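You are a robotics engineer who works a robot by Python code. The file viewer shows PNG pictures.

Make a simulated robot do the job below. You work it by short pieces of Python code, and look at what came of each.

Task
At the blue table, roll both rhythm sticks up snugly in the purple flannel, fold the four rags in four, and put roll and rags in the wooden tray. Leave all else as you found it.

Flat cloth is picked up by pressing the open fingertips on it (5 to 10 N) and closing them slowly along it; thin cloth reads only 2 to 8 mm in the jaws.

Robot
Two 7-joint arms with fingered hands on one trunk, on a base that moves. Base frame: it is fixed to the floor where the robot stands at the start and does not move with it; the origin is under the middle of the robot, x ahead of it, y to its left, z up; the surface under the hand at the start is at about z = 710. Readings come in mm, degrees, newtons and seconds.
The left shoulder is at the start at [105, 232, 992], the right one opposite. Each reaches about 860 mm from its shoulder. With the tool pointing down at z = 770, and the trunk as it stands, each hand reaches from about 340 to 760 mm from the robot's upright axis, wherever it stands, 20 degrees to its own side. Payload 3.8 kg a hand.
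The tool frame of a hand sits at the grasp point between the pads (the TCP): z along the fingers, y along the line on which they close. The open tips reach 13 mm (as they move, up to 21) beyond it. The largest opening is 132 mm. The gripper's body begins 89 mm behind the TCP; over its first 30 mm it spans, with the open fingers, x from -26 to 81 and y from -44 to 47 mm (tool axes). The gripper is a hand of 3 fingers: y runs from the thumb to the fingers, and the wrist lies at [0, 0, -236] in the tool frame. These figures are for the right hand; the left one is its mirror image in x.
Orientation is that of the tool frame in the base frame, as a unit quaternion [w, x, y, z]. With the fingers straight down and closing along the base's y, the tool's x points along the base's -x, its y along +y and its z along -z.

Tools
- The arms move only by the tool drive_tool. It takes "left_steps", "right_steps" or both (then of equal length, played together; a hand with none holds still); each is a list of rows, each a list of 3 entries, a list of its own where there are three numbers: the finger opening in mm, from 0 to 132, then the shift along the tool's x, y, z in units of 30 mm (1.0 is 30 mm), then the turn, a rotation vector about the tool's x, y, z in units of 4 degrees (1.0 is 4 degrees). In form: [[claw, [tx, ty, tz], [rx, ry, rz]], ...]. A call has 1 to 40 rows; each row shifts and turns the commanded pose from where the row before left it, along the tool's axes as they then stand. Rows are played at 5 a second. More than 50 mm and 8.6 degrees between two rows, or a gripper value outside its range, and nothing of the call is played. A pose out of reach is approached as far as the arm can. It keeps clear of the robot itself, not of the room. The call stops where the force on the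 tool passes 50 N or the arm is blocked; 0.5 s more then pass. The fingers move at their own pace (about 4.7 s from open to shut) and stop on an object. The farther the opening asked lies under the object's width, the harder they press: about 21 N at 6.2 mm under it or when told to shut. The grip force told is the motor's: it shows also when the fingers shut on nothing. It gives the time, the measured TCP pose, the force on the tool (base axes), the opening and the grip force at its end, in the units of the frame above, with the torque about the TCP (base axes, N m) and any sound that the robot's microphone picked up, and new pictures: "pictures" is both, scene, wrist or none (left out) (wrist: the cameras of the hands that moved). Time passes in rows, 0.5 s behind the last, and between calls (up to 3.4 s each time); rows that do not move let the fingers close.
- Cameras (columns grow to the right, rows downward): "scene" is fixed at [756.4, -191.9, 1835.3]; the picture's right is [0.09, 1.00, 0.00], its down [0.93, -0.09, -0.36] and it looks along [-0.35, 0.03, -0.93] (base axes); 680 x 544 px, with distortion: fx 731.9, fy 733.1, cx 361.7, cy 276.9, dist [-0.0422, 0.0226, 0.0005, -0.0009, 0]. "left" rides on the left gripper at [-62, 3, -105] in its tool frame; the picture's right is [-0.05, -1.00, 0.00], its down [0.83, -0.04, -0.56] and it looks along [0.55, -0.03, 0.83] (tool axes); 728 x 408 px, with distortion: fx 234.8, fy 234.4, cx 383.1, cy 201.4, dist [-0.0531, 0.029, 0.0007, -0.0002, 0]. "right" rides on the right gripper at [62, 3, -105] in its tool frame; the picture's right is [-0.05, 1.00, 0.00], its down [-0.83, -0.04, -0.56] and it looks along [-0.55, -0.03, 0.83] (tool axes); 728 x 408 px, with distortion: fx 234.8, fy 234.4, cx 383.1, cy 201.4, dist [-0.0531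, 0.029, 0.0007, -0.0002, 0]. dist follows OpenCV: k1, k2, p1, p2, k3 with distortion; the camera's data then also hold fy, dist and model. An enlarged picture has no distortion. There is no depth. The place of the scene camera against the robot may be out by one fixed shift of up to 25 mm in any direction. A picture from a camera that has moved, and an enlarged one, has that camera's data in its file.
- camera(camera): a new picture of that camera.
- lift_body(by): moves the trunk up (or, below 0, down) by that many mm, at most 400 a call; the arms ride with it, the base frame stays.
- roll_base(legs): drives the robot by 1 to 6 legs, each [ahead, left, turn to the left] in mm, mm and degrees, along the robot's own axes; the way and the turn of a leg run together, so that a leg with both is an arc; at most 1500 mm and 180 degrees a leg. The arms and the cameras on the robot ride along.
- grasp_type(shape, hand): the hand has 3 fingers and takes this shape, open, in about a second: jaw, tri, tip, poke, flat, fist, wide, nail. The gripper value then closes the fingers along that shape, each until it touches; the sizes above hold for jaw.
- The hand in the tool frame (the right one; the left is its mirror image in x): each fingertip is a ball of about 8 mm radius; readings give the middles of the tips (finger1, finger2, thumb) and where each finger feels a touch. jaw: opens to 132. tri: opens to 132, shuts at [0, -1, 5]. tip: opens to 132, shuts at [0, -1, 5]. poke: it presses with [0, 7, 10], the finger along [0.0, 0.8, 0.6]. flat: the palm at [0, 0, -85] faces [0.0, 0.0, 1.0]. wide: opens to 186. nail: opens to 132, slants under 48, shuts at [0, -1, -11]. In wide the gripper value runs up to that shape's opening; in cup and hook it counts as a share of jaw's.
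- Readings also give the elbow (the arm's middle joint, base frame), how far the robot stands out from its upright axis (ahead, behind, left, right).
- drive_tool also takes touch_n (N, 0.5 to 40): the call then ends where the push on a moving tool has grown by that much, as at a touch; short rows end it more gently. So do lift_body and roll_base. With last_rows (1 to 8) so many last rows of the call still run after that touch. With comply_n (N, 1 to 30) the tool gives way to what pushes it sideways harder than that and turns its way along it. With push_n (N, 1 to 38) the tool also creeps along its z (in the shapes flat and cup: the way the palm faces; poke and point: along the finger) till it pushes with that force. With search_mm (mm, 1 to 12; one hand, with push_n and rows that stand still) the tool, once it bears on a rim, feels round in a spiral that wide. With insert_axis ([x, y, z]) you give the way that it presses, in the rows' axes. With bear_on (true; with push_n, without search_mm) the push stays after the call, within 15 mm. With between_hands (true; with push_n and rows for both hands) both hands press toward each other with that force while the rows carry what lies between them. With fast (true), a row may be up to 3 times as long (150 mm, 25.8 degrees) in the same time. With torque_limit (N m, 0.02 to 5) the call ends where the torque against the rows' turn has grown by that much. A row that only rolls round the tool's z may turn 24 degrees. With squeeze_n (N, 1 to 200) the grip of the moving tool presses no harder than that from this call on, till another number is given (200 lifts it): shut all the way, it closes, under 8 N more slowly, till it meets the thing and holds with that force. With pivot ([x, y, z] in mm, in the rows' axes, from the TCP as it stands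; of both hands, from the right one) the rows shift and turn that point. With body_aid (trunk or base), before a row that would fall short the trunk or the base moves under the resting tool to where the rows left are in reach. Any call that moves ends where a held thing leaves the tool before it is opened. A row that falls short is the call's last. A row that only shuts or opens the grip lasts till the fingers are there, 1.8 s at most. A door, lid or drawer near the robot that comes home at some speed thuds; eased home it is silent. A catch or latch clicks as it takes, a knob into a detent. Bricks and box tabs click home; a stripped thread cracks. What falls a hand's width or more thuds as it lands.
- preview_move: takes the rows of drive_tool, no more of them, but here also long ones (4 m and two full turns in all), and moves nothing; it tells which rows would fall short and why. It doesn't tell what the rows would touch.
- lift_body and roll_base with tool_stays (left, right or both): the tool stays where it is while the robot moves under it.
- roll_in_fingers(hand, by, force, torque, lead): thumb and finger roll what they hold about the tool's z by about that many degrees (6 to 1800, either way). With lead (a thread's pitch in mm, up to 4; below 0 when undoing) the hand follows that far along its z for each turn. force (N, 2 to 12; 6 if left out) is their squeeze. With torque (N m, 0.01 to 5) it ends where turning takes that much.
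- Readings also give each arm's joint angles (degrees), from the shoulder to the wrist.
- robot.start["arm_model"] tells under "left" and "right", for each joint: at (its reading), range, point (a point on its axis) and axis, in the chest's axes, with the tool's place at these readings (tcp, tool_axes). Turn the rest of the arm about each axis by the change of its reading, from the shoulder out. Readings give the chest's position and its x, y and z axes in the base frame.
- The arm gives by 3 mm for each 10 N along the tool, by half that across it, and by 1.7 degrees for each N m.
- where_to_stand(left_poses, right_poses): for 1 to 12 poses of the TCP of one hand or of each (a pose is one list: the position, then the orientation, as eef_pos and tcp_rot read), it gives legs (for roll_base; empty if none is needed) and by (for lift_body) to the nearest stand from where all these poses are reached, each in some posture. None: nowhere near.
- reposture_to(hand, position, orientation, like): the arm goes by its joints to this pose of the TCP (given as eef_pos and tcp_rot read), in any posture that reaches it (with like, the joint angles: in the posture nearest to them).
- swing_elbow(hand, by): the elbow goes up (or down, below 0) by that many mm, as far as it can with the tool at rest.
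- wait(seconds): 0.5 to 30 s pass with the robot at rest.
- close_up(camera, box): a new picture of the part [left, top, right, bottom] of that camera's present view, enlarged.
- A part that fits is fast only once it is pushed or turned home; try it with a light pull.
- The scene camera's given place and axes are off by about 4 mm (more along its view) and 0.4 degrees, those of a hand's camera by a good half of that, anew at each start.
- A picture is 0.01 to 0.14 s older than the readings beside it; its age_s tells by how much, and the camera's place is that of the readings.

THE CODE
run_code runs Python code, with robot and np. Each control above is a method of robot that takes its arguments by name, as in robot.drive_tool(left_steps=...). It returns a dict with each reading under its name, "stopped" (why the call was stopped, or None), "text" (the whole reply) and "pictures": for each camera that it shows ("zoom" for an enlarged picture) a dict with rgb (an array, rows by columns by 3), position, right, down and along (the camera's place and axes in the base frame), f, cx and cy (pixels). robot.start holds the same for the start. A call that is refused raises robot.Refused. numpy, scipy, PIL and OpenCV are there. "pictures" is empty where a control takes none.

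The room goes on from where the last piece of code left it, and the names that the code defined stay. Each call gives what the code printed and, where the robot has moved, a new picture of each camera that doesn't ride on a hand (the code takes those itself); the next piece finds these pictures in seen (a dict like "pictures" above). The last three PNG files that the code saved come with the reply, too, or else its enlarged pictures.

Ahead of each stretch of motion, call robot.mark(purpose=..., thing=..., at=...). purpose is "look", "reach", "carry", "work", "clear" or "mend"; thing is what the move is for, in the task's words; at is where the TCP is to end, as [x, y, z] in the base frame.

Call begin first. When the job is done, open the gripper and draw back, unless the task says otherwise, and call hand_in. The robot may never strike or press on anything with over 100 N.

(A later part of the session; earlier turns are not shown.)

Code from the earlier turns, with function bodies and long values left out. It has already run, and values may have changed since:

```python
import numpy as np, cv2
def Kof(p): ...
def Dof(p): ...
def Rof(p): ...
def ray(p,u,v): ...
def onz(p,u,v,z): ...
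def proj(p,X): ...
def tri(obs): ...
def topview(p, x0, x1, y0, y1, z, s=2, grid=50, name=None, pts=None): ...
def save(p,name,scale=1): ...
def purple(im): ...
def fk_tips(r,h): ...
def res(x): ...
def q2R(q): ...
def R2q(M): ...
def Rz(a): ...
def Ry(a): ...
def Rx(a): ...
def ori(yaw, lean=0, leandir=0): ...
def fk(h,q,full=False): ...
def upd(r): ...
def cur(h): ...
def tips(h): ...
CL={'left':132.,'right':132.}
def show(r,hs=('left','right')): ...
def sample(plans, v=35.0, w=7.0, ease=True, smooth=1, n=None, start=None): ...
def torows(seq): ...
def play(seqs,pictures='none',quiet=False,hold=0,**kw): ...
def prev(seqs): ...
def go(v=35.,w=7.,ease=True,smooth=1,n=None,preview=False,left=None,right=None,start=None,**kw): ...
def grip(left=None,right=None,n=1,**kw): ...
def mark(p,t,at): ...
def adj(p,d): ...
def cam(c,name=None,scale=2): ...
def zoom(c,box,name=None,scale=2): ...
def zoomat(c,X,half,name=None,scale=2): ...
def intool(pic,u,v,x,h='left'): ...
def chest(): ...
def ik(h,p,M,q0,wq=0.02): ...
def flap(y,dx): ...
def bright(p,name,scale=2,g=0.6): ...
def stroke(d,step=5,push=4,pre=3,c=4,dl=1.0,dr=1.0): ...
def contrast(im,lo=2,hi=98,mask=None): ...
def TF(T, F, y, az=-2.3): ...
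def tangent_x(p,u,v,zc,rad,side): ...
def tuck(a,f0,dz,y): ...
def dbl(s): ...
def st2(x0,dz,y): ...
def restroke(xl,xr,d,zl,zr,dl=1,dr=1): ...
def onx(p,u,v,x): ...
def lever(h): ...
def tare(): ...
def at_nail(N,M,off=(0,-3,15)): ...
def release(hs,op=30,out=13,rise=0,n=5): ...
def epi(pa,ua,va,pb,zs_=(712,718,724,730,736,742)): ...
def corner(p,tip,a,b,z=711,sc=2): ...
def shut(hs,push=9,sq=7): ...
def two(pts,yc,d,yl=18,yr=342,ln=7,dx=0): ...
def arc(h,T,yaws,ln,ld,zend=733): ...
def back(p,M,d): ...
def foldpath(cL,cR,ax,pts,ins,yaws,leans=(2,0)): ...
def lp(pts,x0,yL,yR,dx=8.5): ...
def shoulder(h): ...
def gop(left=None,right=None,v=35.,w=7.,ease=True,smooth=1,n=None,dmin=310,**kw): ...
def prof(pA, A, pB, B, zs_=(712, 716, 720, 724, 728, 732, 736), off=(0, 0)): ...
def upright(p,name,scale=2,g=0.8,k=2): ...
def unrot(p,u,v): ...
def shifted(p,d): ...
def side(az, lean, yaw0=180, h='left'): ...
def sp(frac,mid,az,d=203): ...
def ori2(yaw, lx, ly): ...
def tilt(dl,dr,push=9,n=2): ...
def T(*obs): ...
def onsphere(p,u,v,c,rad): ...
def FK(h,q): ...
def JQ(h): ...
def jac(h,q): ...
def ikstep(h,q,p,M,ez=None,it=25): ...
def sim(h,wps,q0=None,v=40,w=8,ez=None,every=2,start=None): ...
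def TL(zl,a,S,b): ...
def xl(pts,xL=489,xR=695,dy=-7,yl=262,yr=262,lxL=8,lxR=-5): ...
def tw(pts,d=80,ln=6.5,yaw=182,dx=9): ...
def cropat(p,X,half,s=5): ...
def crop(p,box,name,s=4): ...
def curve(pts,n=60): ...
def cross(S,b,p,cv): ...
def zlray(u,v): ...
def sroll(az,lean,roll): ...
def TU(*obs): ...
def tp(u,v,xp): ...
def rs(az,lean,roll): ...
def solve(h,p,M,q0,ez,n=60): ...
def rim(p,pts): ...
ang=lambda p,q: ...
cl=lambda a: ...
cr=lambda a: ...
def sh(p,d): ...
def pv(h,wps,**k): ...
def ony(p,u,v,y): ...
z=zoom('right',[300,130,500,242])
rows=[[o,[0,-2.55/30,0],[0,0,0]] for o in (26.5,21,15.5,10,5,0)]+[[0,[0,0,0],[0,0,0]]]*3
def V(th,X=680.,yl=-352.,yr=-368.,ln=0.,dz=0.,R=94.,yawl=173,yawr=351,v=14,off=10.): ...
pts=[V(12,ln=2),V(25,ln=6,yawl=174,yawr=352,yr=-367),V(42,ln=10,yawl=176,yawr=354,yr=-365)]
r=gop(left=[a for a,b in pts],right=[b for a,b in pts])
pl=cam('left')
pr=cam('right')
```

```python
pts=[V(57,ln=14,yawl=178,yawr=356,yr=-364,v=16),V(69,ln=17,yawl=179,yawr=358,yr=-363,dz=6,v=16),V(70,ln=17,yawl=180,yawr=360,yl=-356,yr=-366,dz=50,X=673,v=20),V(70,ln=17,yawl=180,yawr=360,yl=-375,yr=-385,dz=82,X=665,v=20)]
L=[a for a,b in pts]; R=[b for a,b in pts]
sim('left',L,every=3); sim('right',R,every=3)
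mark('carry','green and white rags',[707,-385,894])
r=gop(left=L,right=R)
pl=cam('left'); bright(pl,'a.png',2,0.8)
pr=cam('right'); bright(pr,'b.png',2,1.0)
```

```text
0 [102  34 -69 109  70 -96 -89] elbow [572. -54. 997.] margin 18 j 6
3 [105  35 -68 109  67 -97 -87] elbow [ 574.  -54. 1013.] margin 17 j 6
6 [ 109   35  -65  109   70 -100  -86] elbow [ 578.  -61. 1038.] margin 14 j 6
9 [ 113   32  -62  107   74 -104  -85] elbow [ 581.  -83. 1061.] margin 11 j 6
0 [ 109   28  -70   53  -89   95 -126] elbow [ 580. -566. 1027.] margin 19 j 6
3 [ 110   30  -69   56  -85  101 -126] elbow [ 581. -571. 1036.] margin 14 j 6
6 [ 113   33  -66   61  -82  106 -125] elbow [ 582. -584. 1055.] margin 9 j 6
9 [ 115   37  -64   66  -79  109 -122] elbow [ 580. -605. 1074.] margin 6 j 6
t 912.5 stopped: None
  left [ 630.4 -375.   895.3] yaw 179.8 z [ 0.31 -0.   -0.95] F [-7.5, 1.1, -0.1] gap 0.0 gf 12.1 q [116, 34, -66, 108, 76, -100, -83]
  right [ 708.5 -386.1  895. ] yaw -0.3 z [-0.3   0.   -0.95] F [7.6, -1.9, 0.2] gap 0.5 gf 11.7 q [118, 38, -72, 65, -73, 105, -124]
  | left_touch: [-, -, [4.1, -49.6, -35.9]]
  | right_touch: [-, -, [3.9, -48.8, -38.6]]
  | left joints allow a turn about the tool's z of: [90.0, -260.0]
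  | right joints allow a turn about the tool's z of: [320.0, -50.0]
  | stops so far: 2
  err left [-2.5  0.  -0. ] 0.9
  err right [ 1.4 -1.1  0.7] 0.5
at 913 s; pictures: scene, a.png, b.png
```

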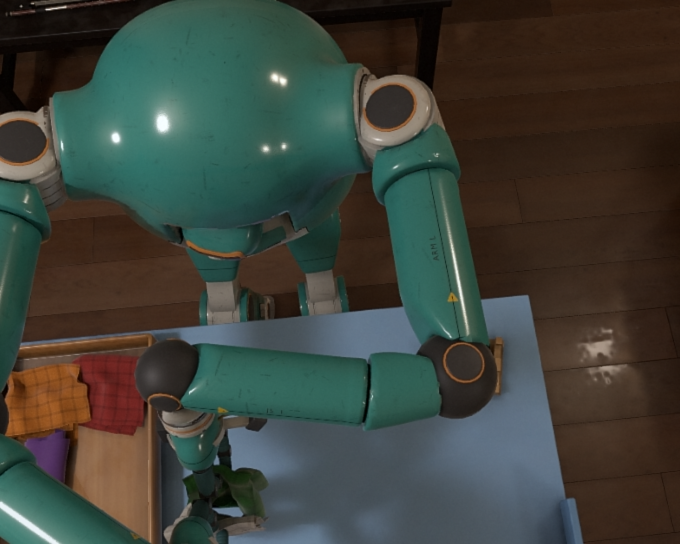

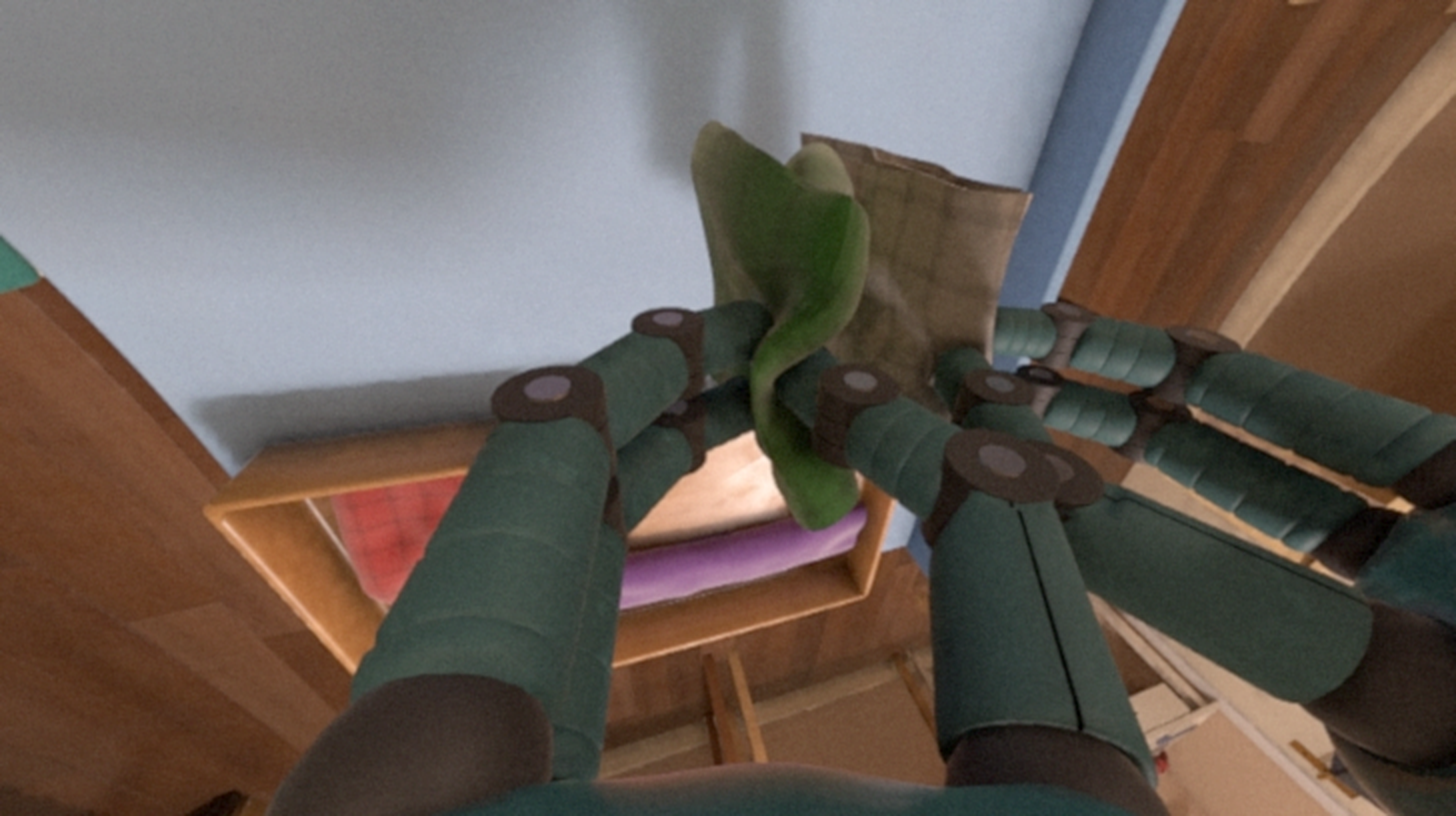

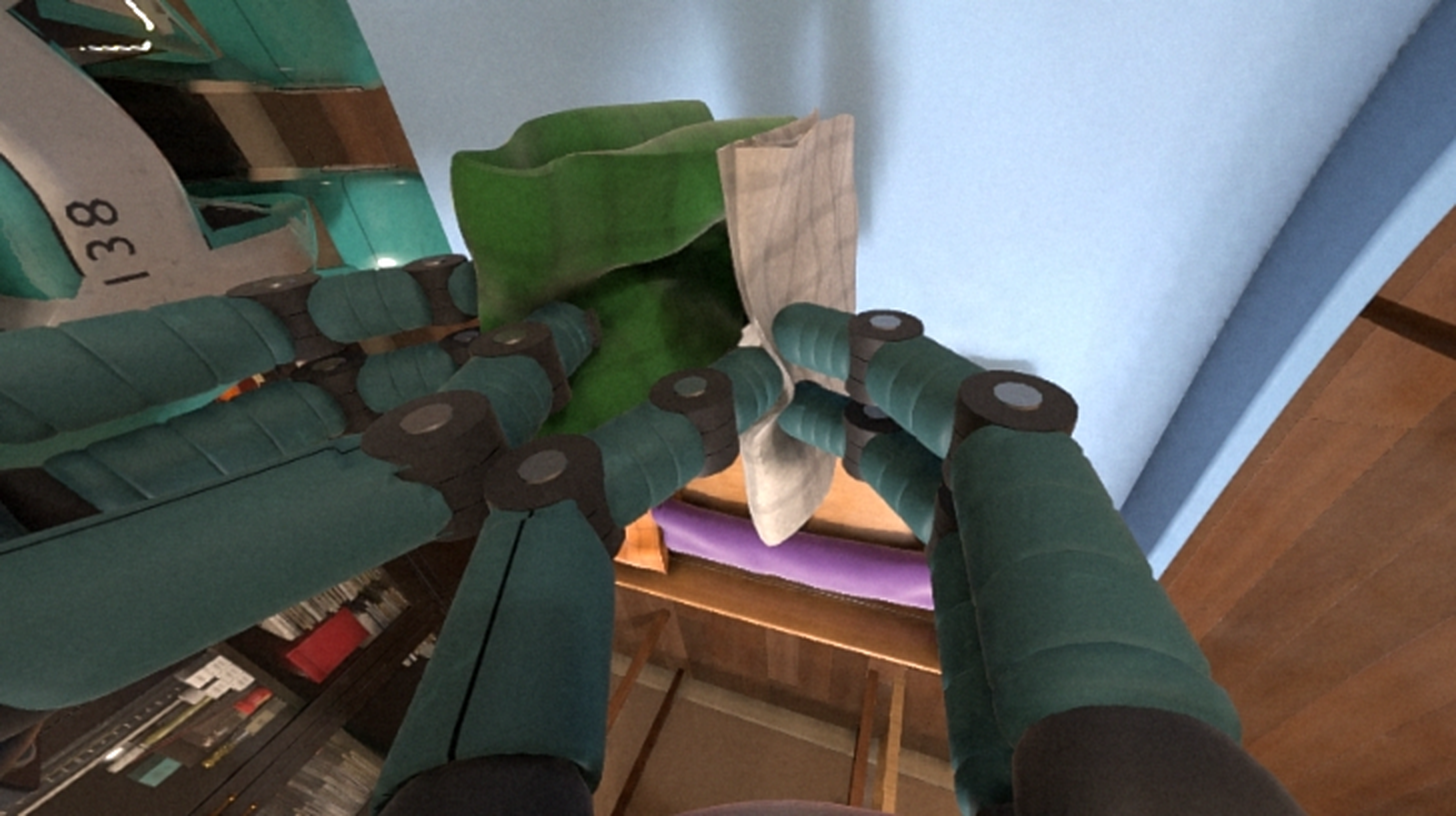

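```python
prs=sh(pr,(-8,6,0))
print('white +y tip',T((pl,803,134),(prs,853,115)),T((pl,803,134),(prs,815,113)))
print('white +y fold',T((pl,1031,195),(prs,720,149)))
print('green bottom tip',T((pl,715,122),(prs,705,101)))
print('green top tip',T((pl,815,143),(prs,795,118)))
print('green +y fold',T((pl,848,197),(prs,455,156)))
z=zoom('scene',[150,430,300,544]); bright(z,'c.png',1.6,0.55)
```

```text
white +y tip (array([ 697.5, -328.7,  742.1]), [0.8, 0.8]) (array([ 686. , -326.5,  770.8]), [1.1, 1.1])
white +y fold (array([ 695.3, -328.3,  898.4]), [1.7, 1.7])
green bottom tip (array([ 642.9, -320.9,  784.6]), [2.5, 2.5])
green top tip (array([ 683. , -327.6,  792.4]), [1.6, 1.6])
green +y fold (array([ 640.1, -326.4,  909.7]), [1.9, 1.9])
at 913 s; pictures: c.png
```

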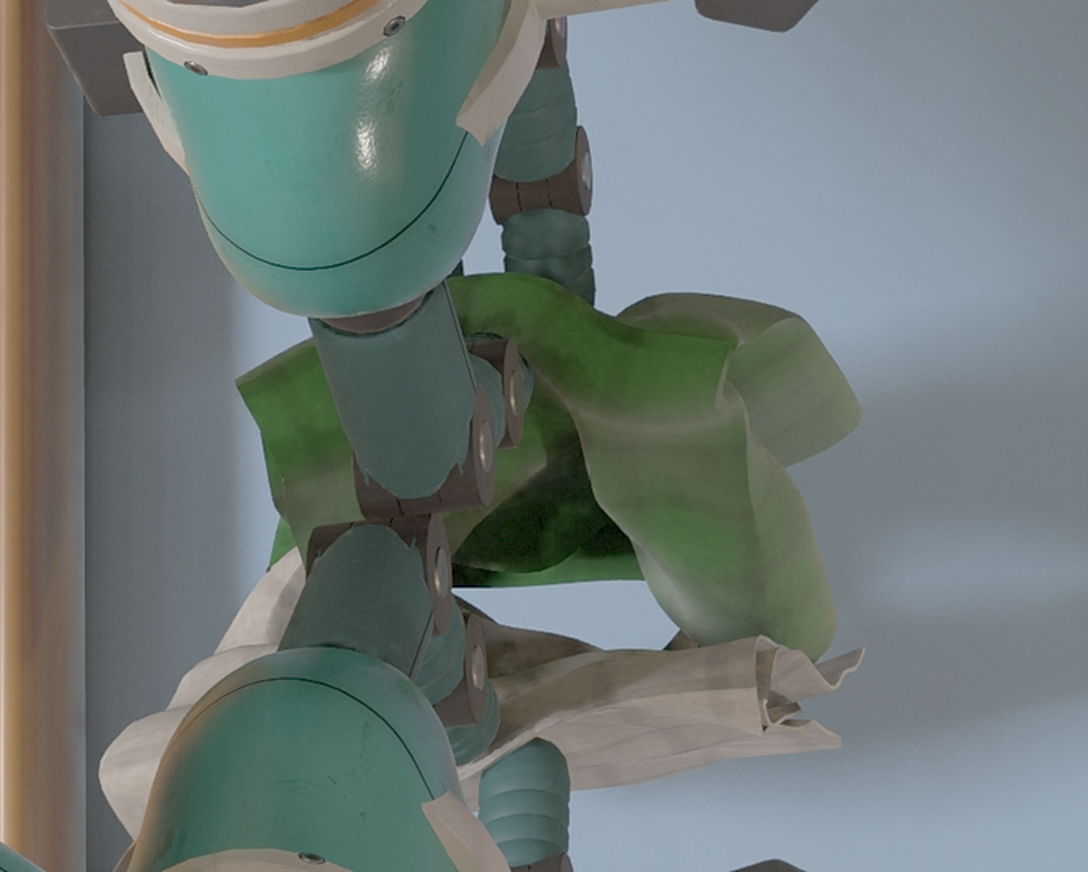

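```python
def PP(rows,yl=-573,yr=-584):
    L=[((xl,yl if len(rw)<8 else rw[7],zl),ori2(180,ll,0),0,v) for rw in rows for xl,zl,ll,xr,zr,lr,v in [rw[:7]]]
    R=[((xr,yr if len(rw)<8 else rw[7]-11,zr),ori2(360,-lr,0),0,v) for rw in rows for xl,zl,ll,xr,zr,lr,v in [rw[:7]]]
    return L,R
L,R=PP([(626,902,17,713,903,17,14,-395),(628,904,17,716,905,17,22,-500),(632,896,18,720,900,16,18,-568),(632,850,19,720,868,15,14)])
sim('left',L,every=3); sim('right',R,every=3)
L2,R2=PP([(632,822,20,720,858,15,14),(585,812,28,685,858,15,14),(555,785,28,660,852,15,14),(550,772,25,660,836,15,14),(550,765,22,700,826,20,14),(550,752,18,735,785,18,14),(550,741,14,752,741,10,14)])
print(); q=sim('left',L+L2,every=3); q=sim('right',R+R2,every=3)
```

```text
0 [ 116   34  -66  108   76 -100  -83] elbow [ 581.  -79. 1077.] margin 14 j 6
3 [ 119   27  -66  101   77 -101  -83] elbow [ 580. -119. 1083.] margin 14 j 6
6 [ 123   17  -67   88   76 -100  -85] elbow [ 570. -181. 1089.] margin 15 j 6
9 [126   7 -68  74  74 -97 -88] elbow [ 550. -236. 1092.] margin 17 j 6
12 [127   0 -70  63  73 -94 -91] elbow [ 530. -272. 1086.] margin 20 j 6
15 [125  -2 -73  63  70 -91 -90] elbow [ 529. -275. 1068.] margin 21 j 2
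0 [ 119   39  -72   65  -73  105 -124] elbow [ 578. -606. 1093.] margin 9 j 6
3 [ 118   44  -72   68  -73  106 -127] elbow [ 573. -635. 1098.] margin 8 j 6
6 [ 116   52  -71   72  -73  107 -131] elbow [ 559. -681. 1099.] margin 7 j 6
9 [ 114   59  -71   74  -74  107 -137] elbow [ 543. -716. 1100.] margin 7 j 6
12 [ 111   63  -72   75  -76  106 -141] elbow [ 531. -739. 1094.] margin 9 j 6
14 [ 109   63  -72   76  -77  103 -141] elbow [ 528. -743. 1086.] margin 11 j 6

0 [ 116   34  -66  108   76 -100  -83] elbow [ 581.  -79. 1077.] margin 14 j 6
3 [ 119   27  -66  101   77 -101  -83] elbow [ 580. -121. 1083.] margin 14 j 6
6 [123  16 -67  87  76 -99 -85] elbow [ 568. -186. 1089.] margin 15 j 6
9 [126   6 -69  72  74 -97 -89] elbow [ 547. -242. 1092.] margin 18 j 6
12 [127  -1 -70  63  72 -94 -91] elbow [ 530. -273. 1082.] margin 21 j 6
15 [123  -2 -74  63  69 -90 -89] elbow [ 529. -275. 1060.] margin 20 j 2
18 [122  -3 -78  72  64 -91 -79] elbow [ 528. -275. 1051.] margin 20 j 2
21 [121  -5 -81  78  61 -93 -71] elbow [ 522. -283. 1041.] margin 18 j 2
24 [117  -5 -81  76  63 -90 -73] elbow [ 520. -281. 1018.] margin 17 j 2
26 [114  -5 -80  71  67 -87 -78] elbow [ 520. -277. 1003.] margin 17 j 2
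0 [ 119   39  -72   65  -73  105 -124] elbow [ 578. -606. 1093.] margin 9 j 6
3 [ 118   44  -72   68  -73  106 -127] elbow [ 573. -637. 1098.] margin 8 j 6
6 [ 116   53  -71   72  -73  107 -131] elbow [ 558. -684. 1099.] margin 7 j 6
9 [ 114   59  -71   74  -74  107 -137] elbow [ 541. -719. 1100.] margin 7 j 6
12 [ 111   63  -72   75  -76  105 -141] elbow [ 530. -740. 1092.] margin 9 j 6
15 [ 108   66  -72   82  -76  101 -138] elbow [ 520. -757. 1083.] margin 13 j 6
18 [ 105   71  -71   93  -75   99 -133] elbow [ 500. -781. 1084.] margin 16 j 6
21 [ 105   66  -73   85  -75  100 -137] elbow [ 516. -762. 1071.] margin 15 j 6
24 [ 105   60  -74   72  -77  100 -144] elbow [ 536. -734. 1056.] margin 14 j 6
27 [ 103   57  -75   67  -81   96 -147] elbow [ 542. -722. 1041.] margin 19 j 6
30 [ 100   57  -76   70  -85   88 -145] elbow [ 537. -728. 1029.] margin 26 j 7
at 913 s; pictures: none, as the robot has not moved
```

```python
mark('carry','green and white rags',[720,-584,868])
r=gop(left=L,right=R)
print([l for l in r['text'].split('\n') if 'touch' in l])
pl=cam('left'); bright(pl,'a.png',2,0.8)
pr=cam('right'); bright(pr,'b.png',2,0.9)
z=zoom('scene',[0,394,187,544]); bright(z,'c.png',1.6,0.55)
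```

```text
t 916.7 stopped: None
  left [ 634.3 -572.2  848.4] yaw -179.9 z [ 0.31  0.   -0.95] F [0.2, -0.2, 0.0] gap 0.0 gf 5.3 q [125, -2, -74, 62, 72, -90, -90]
  right [ 719.6 -582.8  868.1] yaw 0.1 z [-0.26 -0.01 -0.97] F [0.3, -0.6, 0.2] gap 1.1 gf 12.4 q [112, 64, -76, 77, -75, 101, -141]
  | left joints allow a turn about the tool's z of: [80.0, -290.0]
  | right joints allow a turn about the tool's z of: [320.0, -30.0]
  | stops so far: 2
  err left [ 2.3  0.8 -1.6] 0.8
[]
at 917 s; pictures: scene, a.png, b.png, c.png
```

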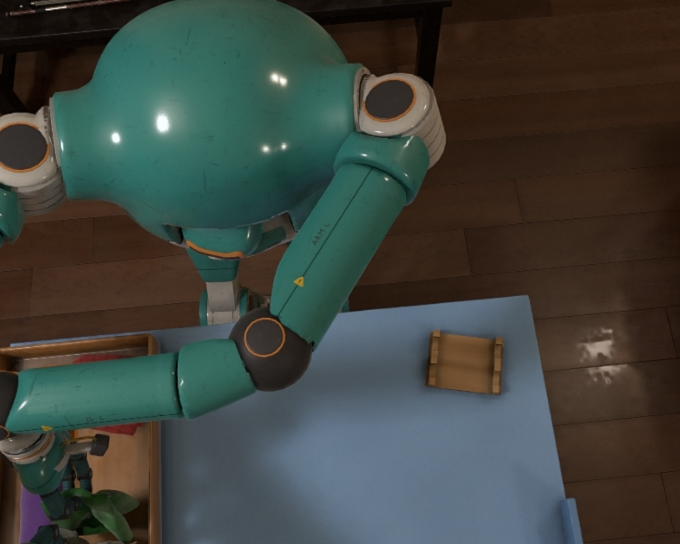

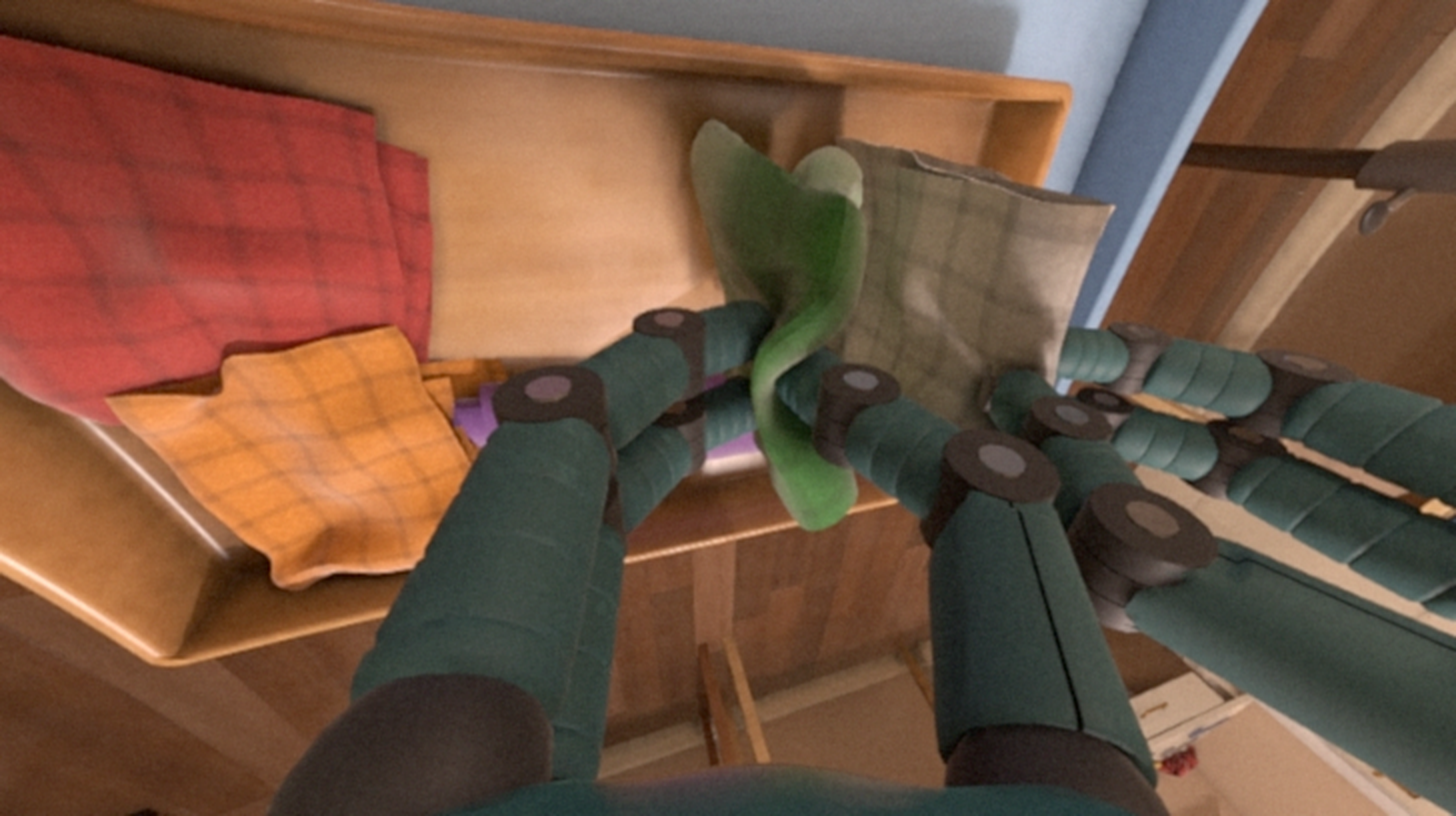

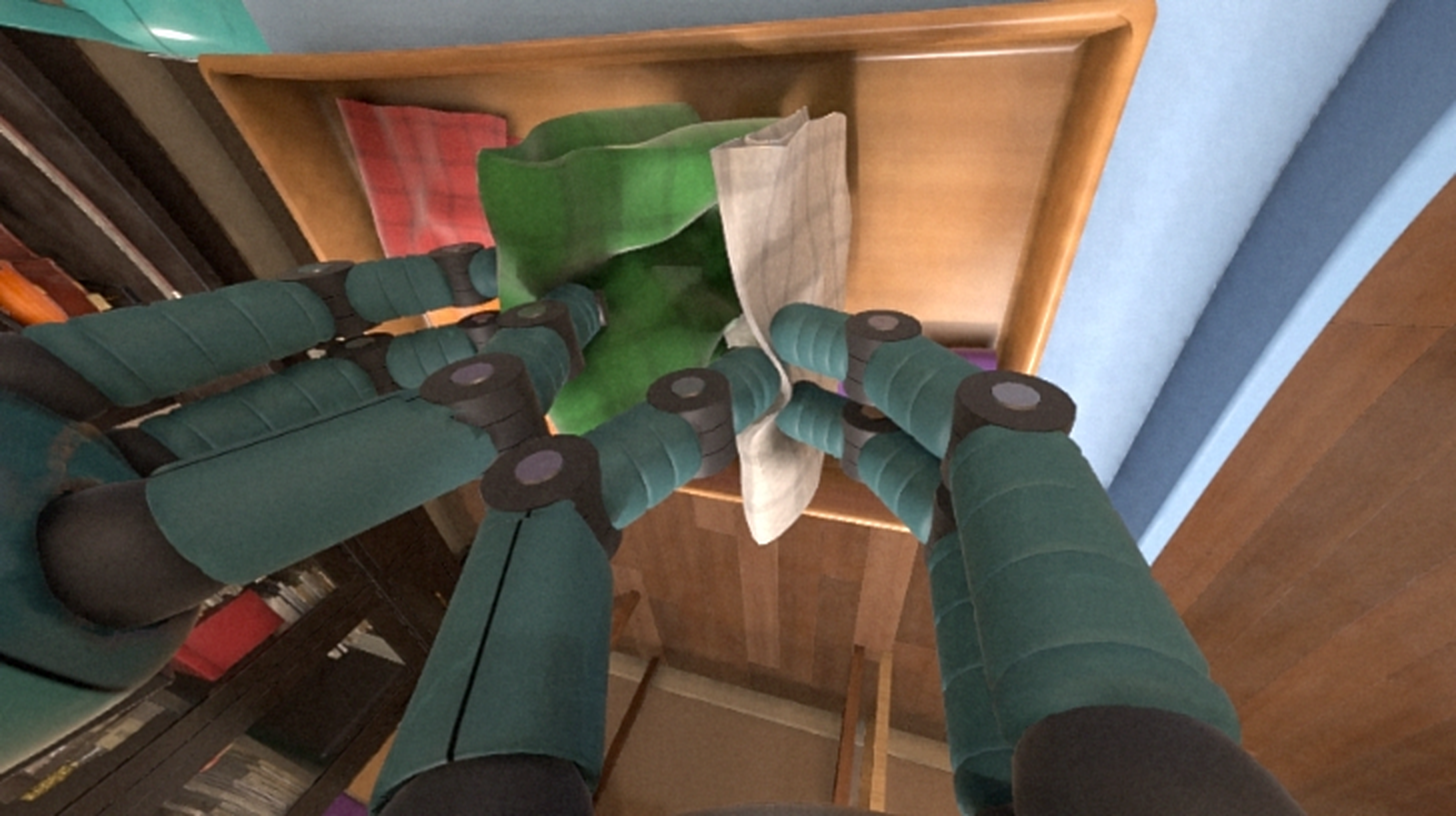

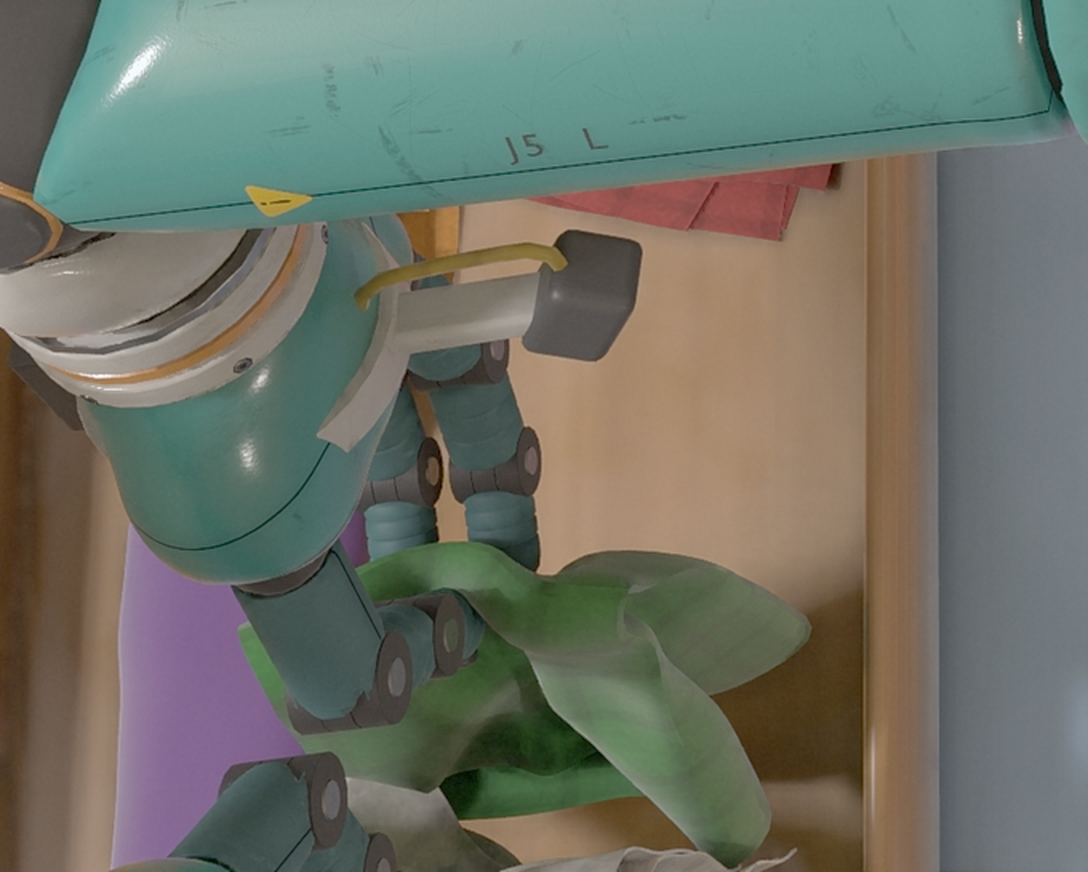

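```python
prs=sh(pr,(-8,8,0))
print('white +y tip',T((pl,840,139),(prs,806,108)),T((pl,840,139),(prs,843,113)))
print('white +y fold',T((pl,1115,206),(prs,712,150)))
print('green bottom tip',T((pl,715,120),(prs,685,104)))
print('green top tip',T((pl,830,147),(prs,775,118)))
print('green +y fold',T((pl,845,197),(prs,478,152)))
print('tray corner',T((pl,1068,87),(prs,1150,3)))
print('wall floor line left',onz(pl,250,33,718).round(),onz(pl,320,38,718).round(),' right',onz(pr,450,28,718).round(),onz(pr,538,23,718).round(),onz(pr,497,170,718).round())
zs=sh(z,(0,-6,0))
print('scene green bottom tip',T((pl,715,120),(zs,810/1.6*2,630/1.6*2)),'top',T((pl,830,147),(zs,765/1.6*2,840/1.6*2)))
z2=zoom('right',[290,100,440,230]); bright(z2,'b.png',2,0.7)
```

```text
white +y tip (array([ 698.8, -520.9,  745.9]), [2.6, 2.6]) (array([ 711.1, -523.3,  721.2]), [1.7, 1.7])
white +y fold (array([ 703.9, -523.5,  870.6]), [2.2, 2.2])
green bottom tip (array([ 645.6, -516.6,  745.7]), [2.1, 2.1])
green top tip (array([ 688.7, -523.3,  758.3]), [2.4, 2.4])
green +y fold (array([ 642. , -522.8,  864.9]), [2.5, 2.5])
tray corner (array([ 811. , -496.3,  747.5]), [1.8, 1.8])
wall floor line left [ 571. -505.  718.] [ 621. -505.  718.]  right [ 742. -510.  718.] [ 808. -510.  718.] [ 804. -638.  718.]
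scene green bottom tip (array([ 645.2, -517.8,  743.5]), [1.2, 1.2]) top (array([ 693.4, -526.3,  748.2]), [0.2, 0.2])
at 917 s; pictures: b.png
```

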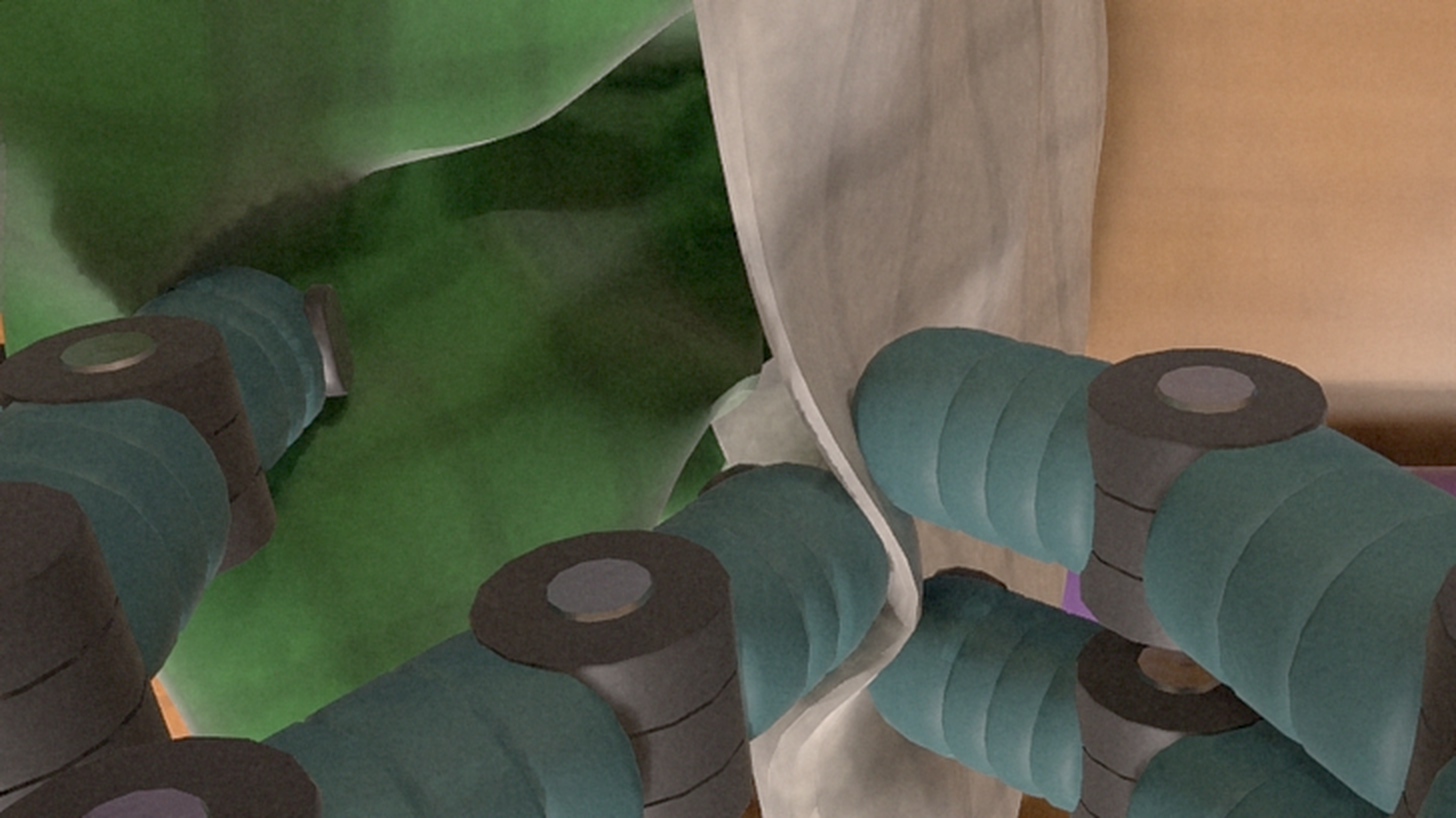

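```python
L,R=PP([(634,830,19,720,864,15,10),(626,816,21,714,860,15,9),(590,809,27,686,858,15,11),(560,790,28,664,855,15,11)],yl=-570,yr=-577)
mark('carry','green rag',[560,-570,790])
r=gop(left=L,right=R)
print([l for l in r['text'].split('\n') if 'touch' in l])
pl=cam('left'); bright(pl,'a.png',2,0.8)
pr=cam('right'); bright(pr,'b.png',2,0.9)
z=zoom('scene',[0,394,187,544]); bright(z,'c.png',1.6,0.55)
```

```text
t 919.9 stopped: None
  left [ 559.9 -570.4  790. ] yaw -179.8 z [ 0.47 -0.   -0.88] F [0.3, -0.5, 0.1] gap 0.0 gf 5.8 q [122, -5, -83, 80, 62, -91, -68]
  right [ 664.2 -576.9  854.7] yaw 0.3 z [-0.25  0.   -0.97] F [0.5, -0.4, 0.3] gap 1.1 gf 12.2 q [108, 71, -75, 94, -73, 97, -132]
  | left joints allow a turn about the tool's z of: [110.0, -280.0]
  | right joints allow a turn about the tool's z of: [310.0, -40.0]
  | stops so far: 2
[]
at 920 s; pictures: scene, a.png, b.png, c.png
```

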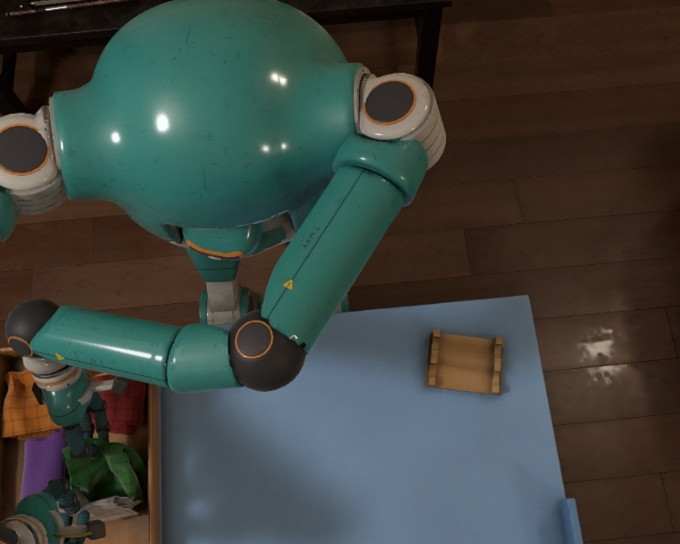

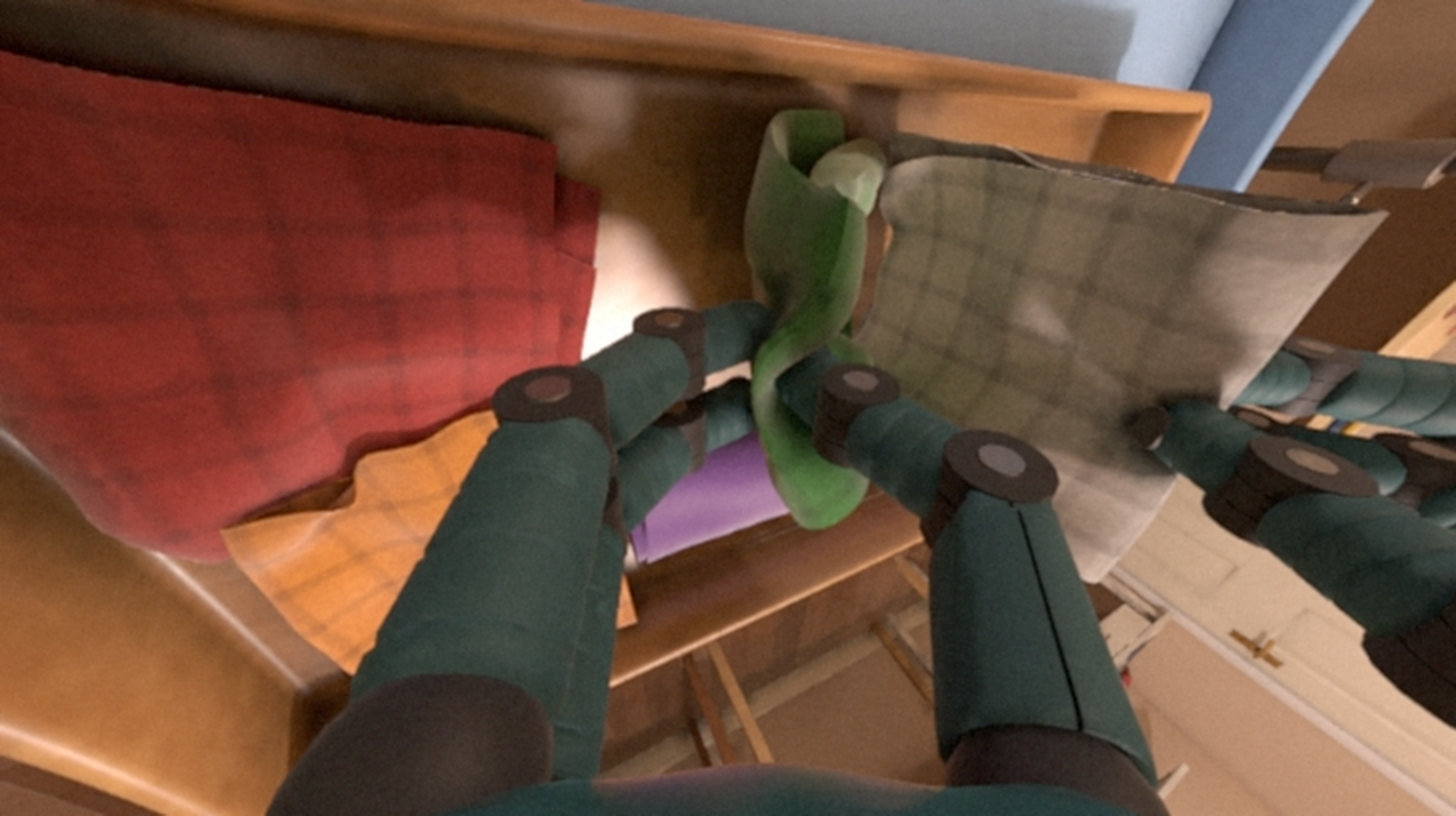

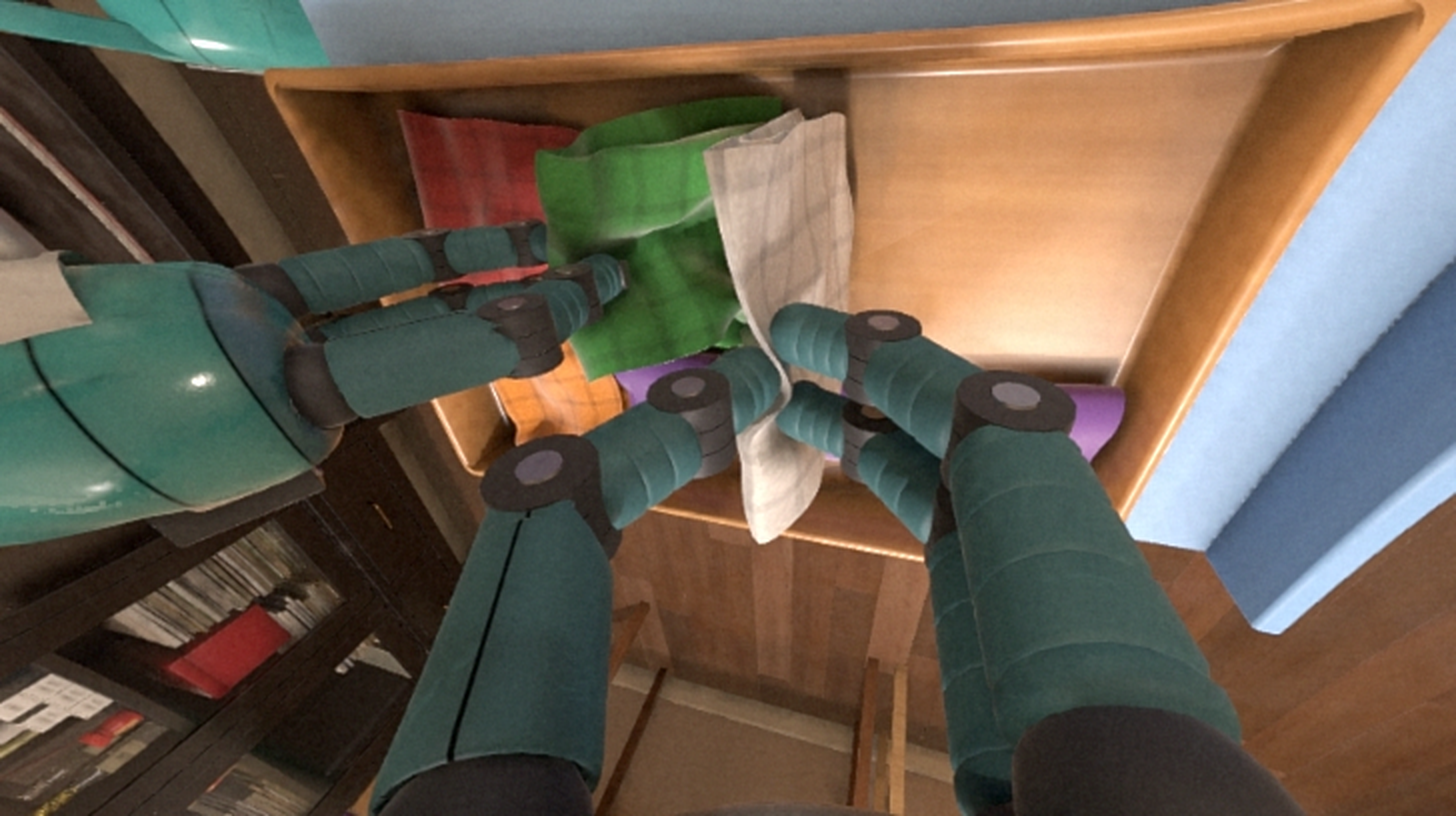

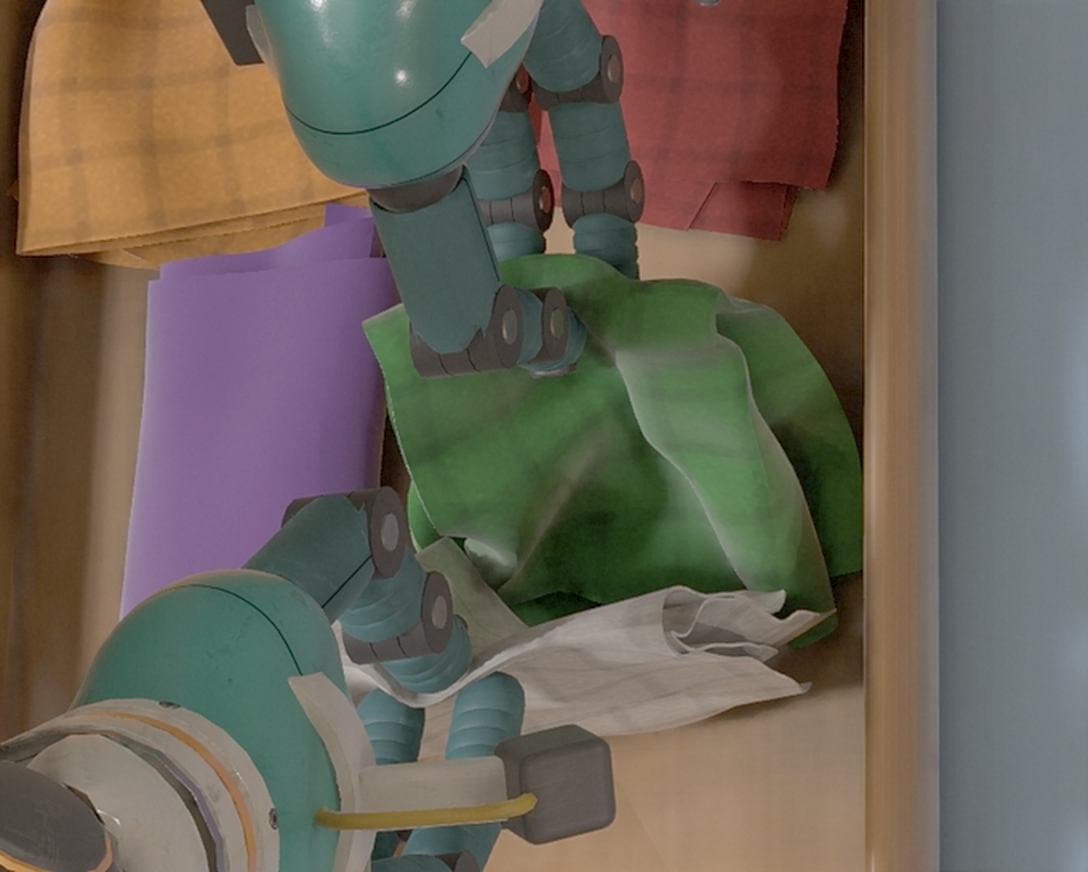

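```python
L,R=PP([(545,781,27,655,850,15,9),(540,773,25,656,834,16,8),(539,768,23,690,828,19,10)],yl=-571,yr=-577)
mark('carry','white rag',[690,-577,828])
r=gop(left=L,right=R)
print([l for l in r['text'].split('\n') if 'touch' in l])
pl=cam('left'); bright(pl,'a.png',2,0.8)
pr=cam('right'); bright(pr,'b.png',2,0.9)
z=zoom('scene',[0,394,187,544]); bright(z,'c.png',1.6,0.55)
```

```text
t 922.7 stopped: None
  left [ 539.4 -570.9  767.6] yaw 180.0 z [ 0.39  0.   -0.92] F [0.0, -0.4, 0.0] gap 0.0 gf 5.5 q [119, -6, -83, 79, 64, -90, -69]
  right [ 690.  -576.9  827.7] yaw -0.2 z [-0.32  0.   -0.95] F [0.0, -0.5, 0.5] gap 1.1 gf 12.1 q [107, 64, -76, 82, -74, 99, -138]
  | left joints allow a turn about the tool's z of: [100.0, -270.0]
  | right joints allow a turn about the tool's z of: [320.0, -30.0]
  | stops so far: 2
[]
at 923 s; pictures: scene, a.png, b.png, c.png
```

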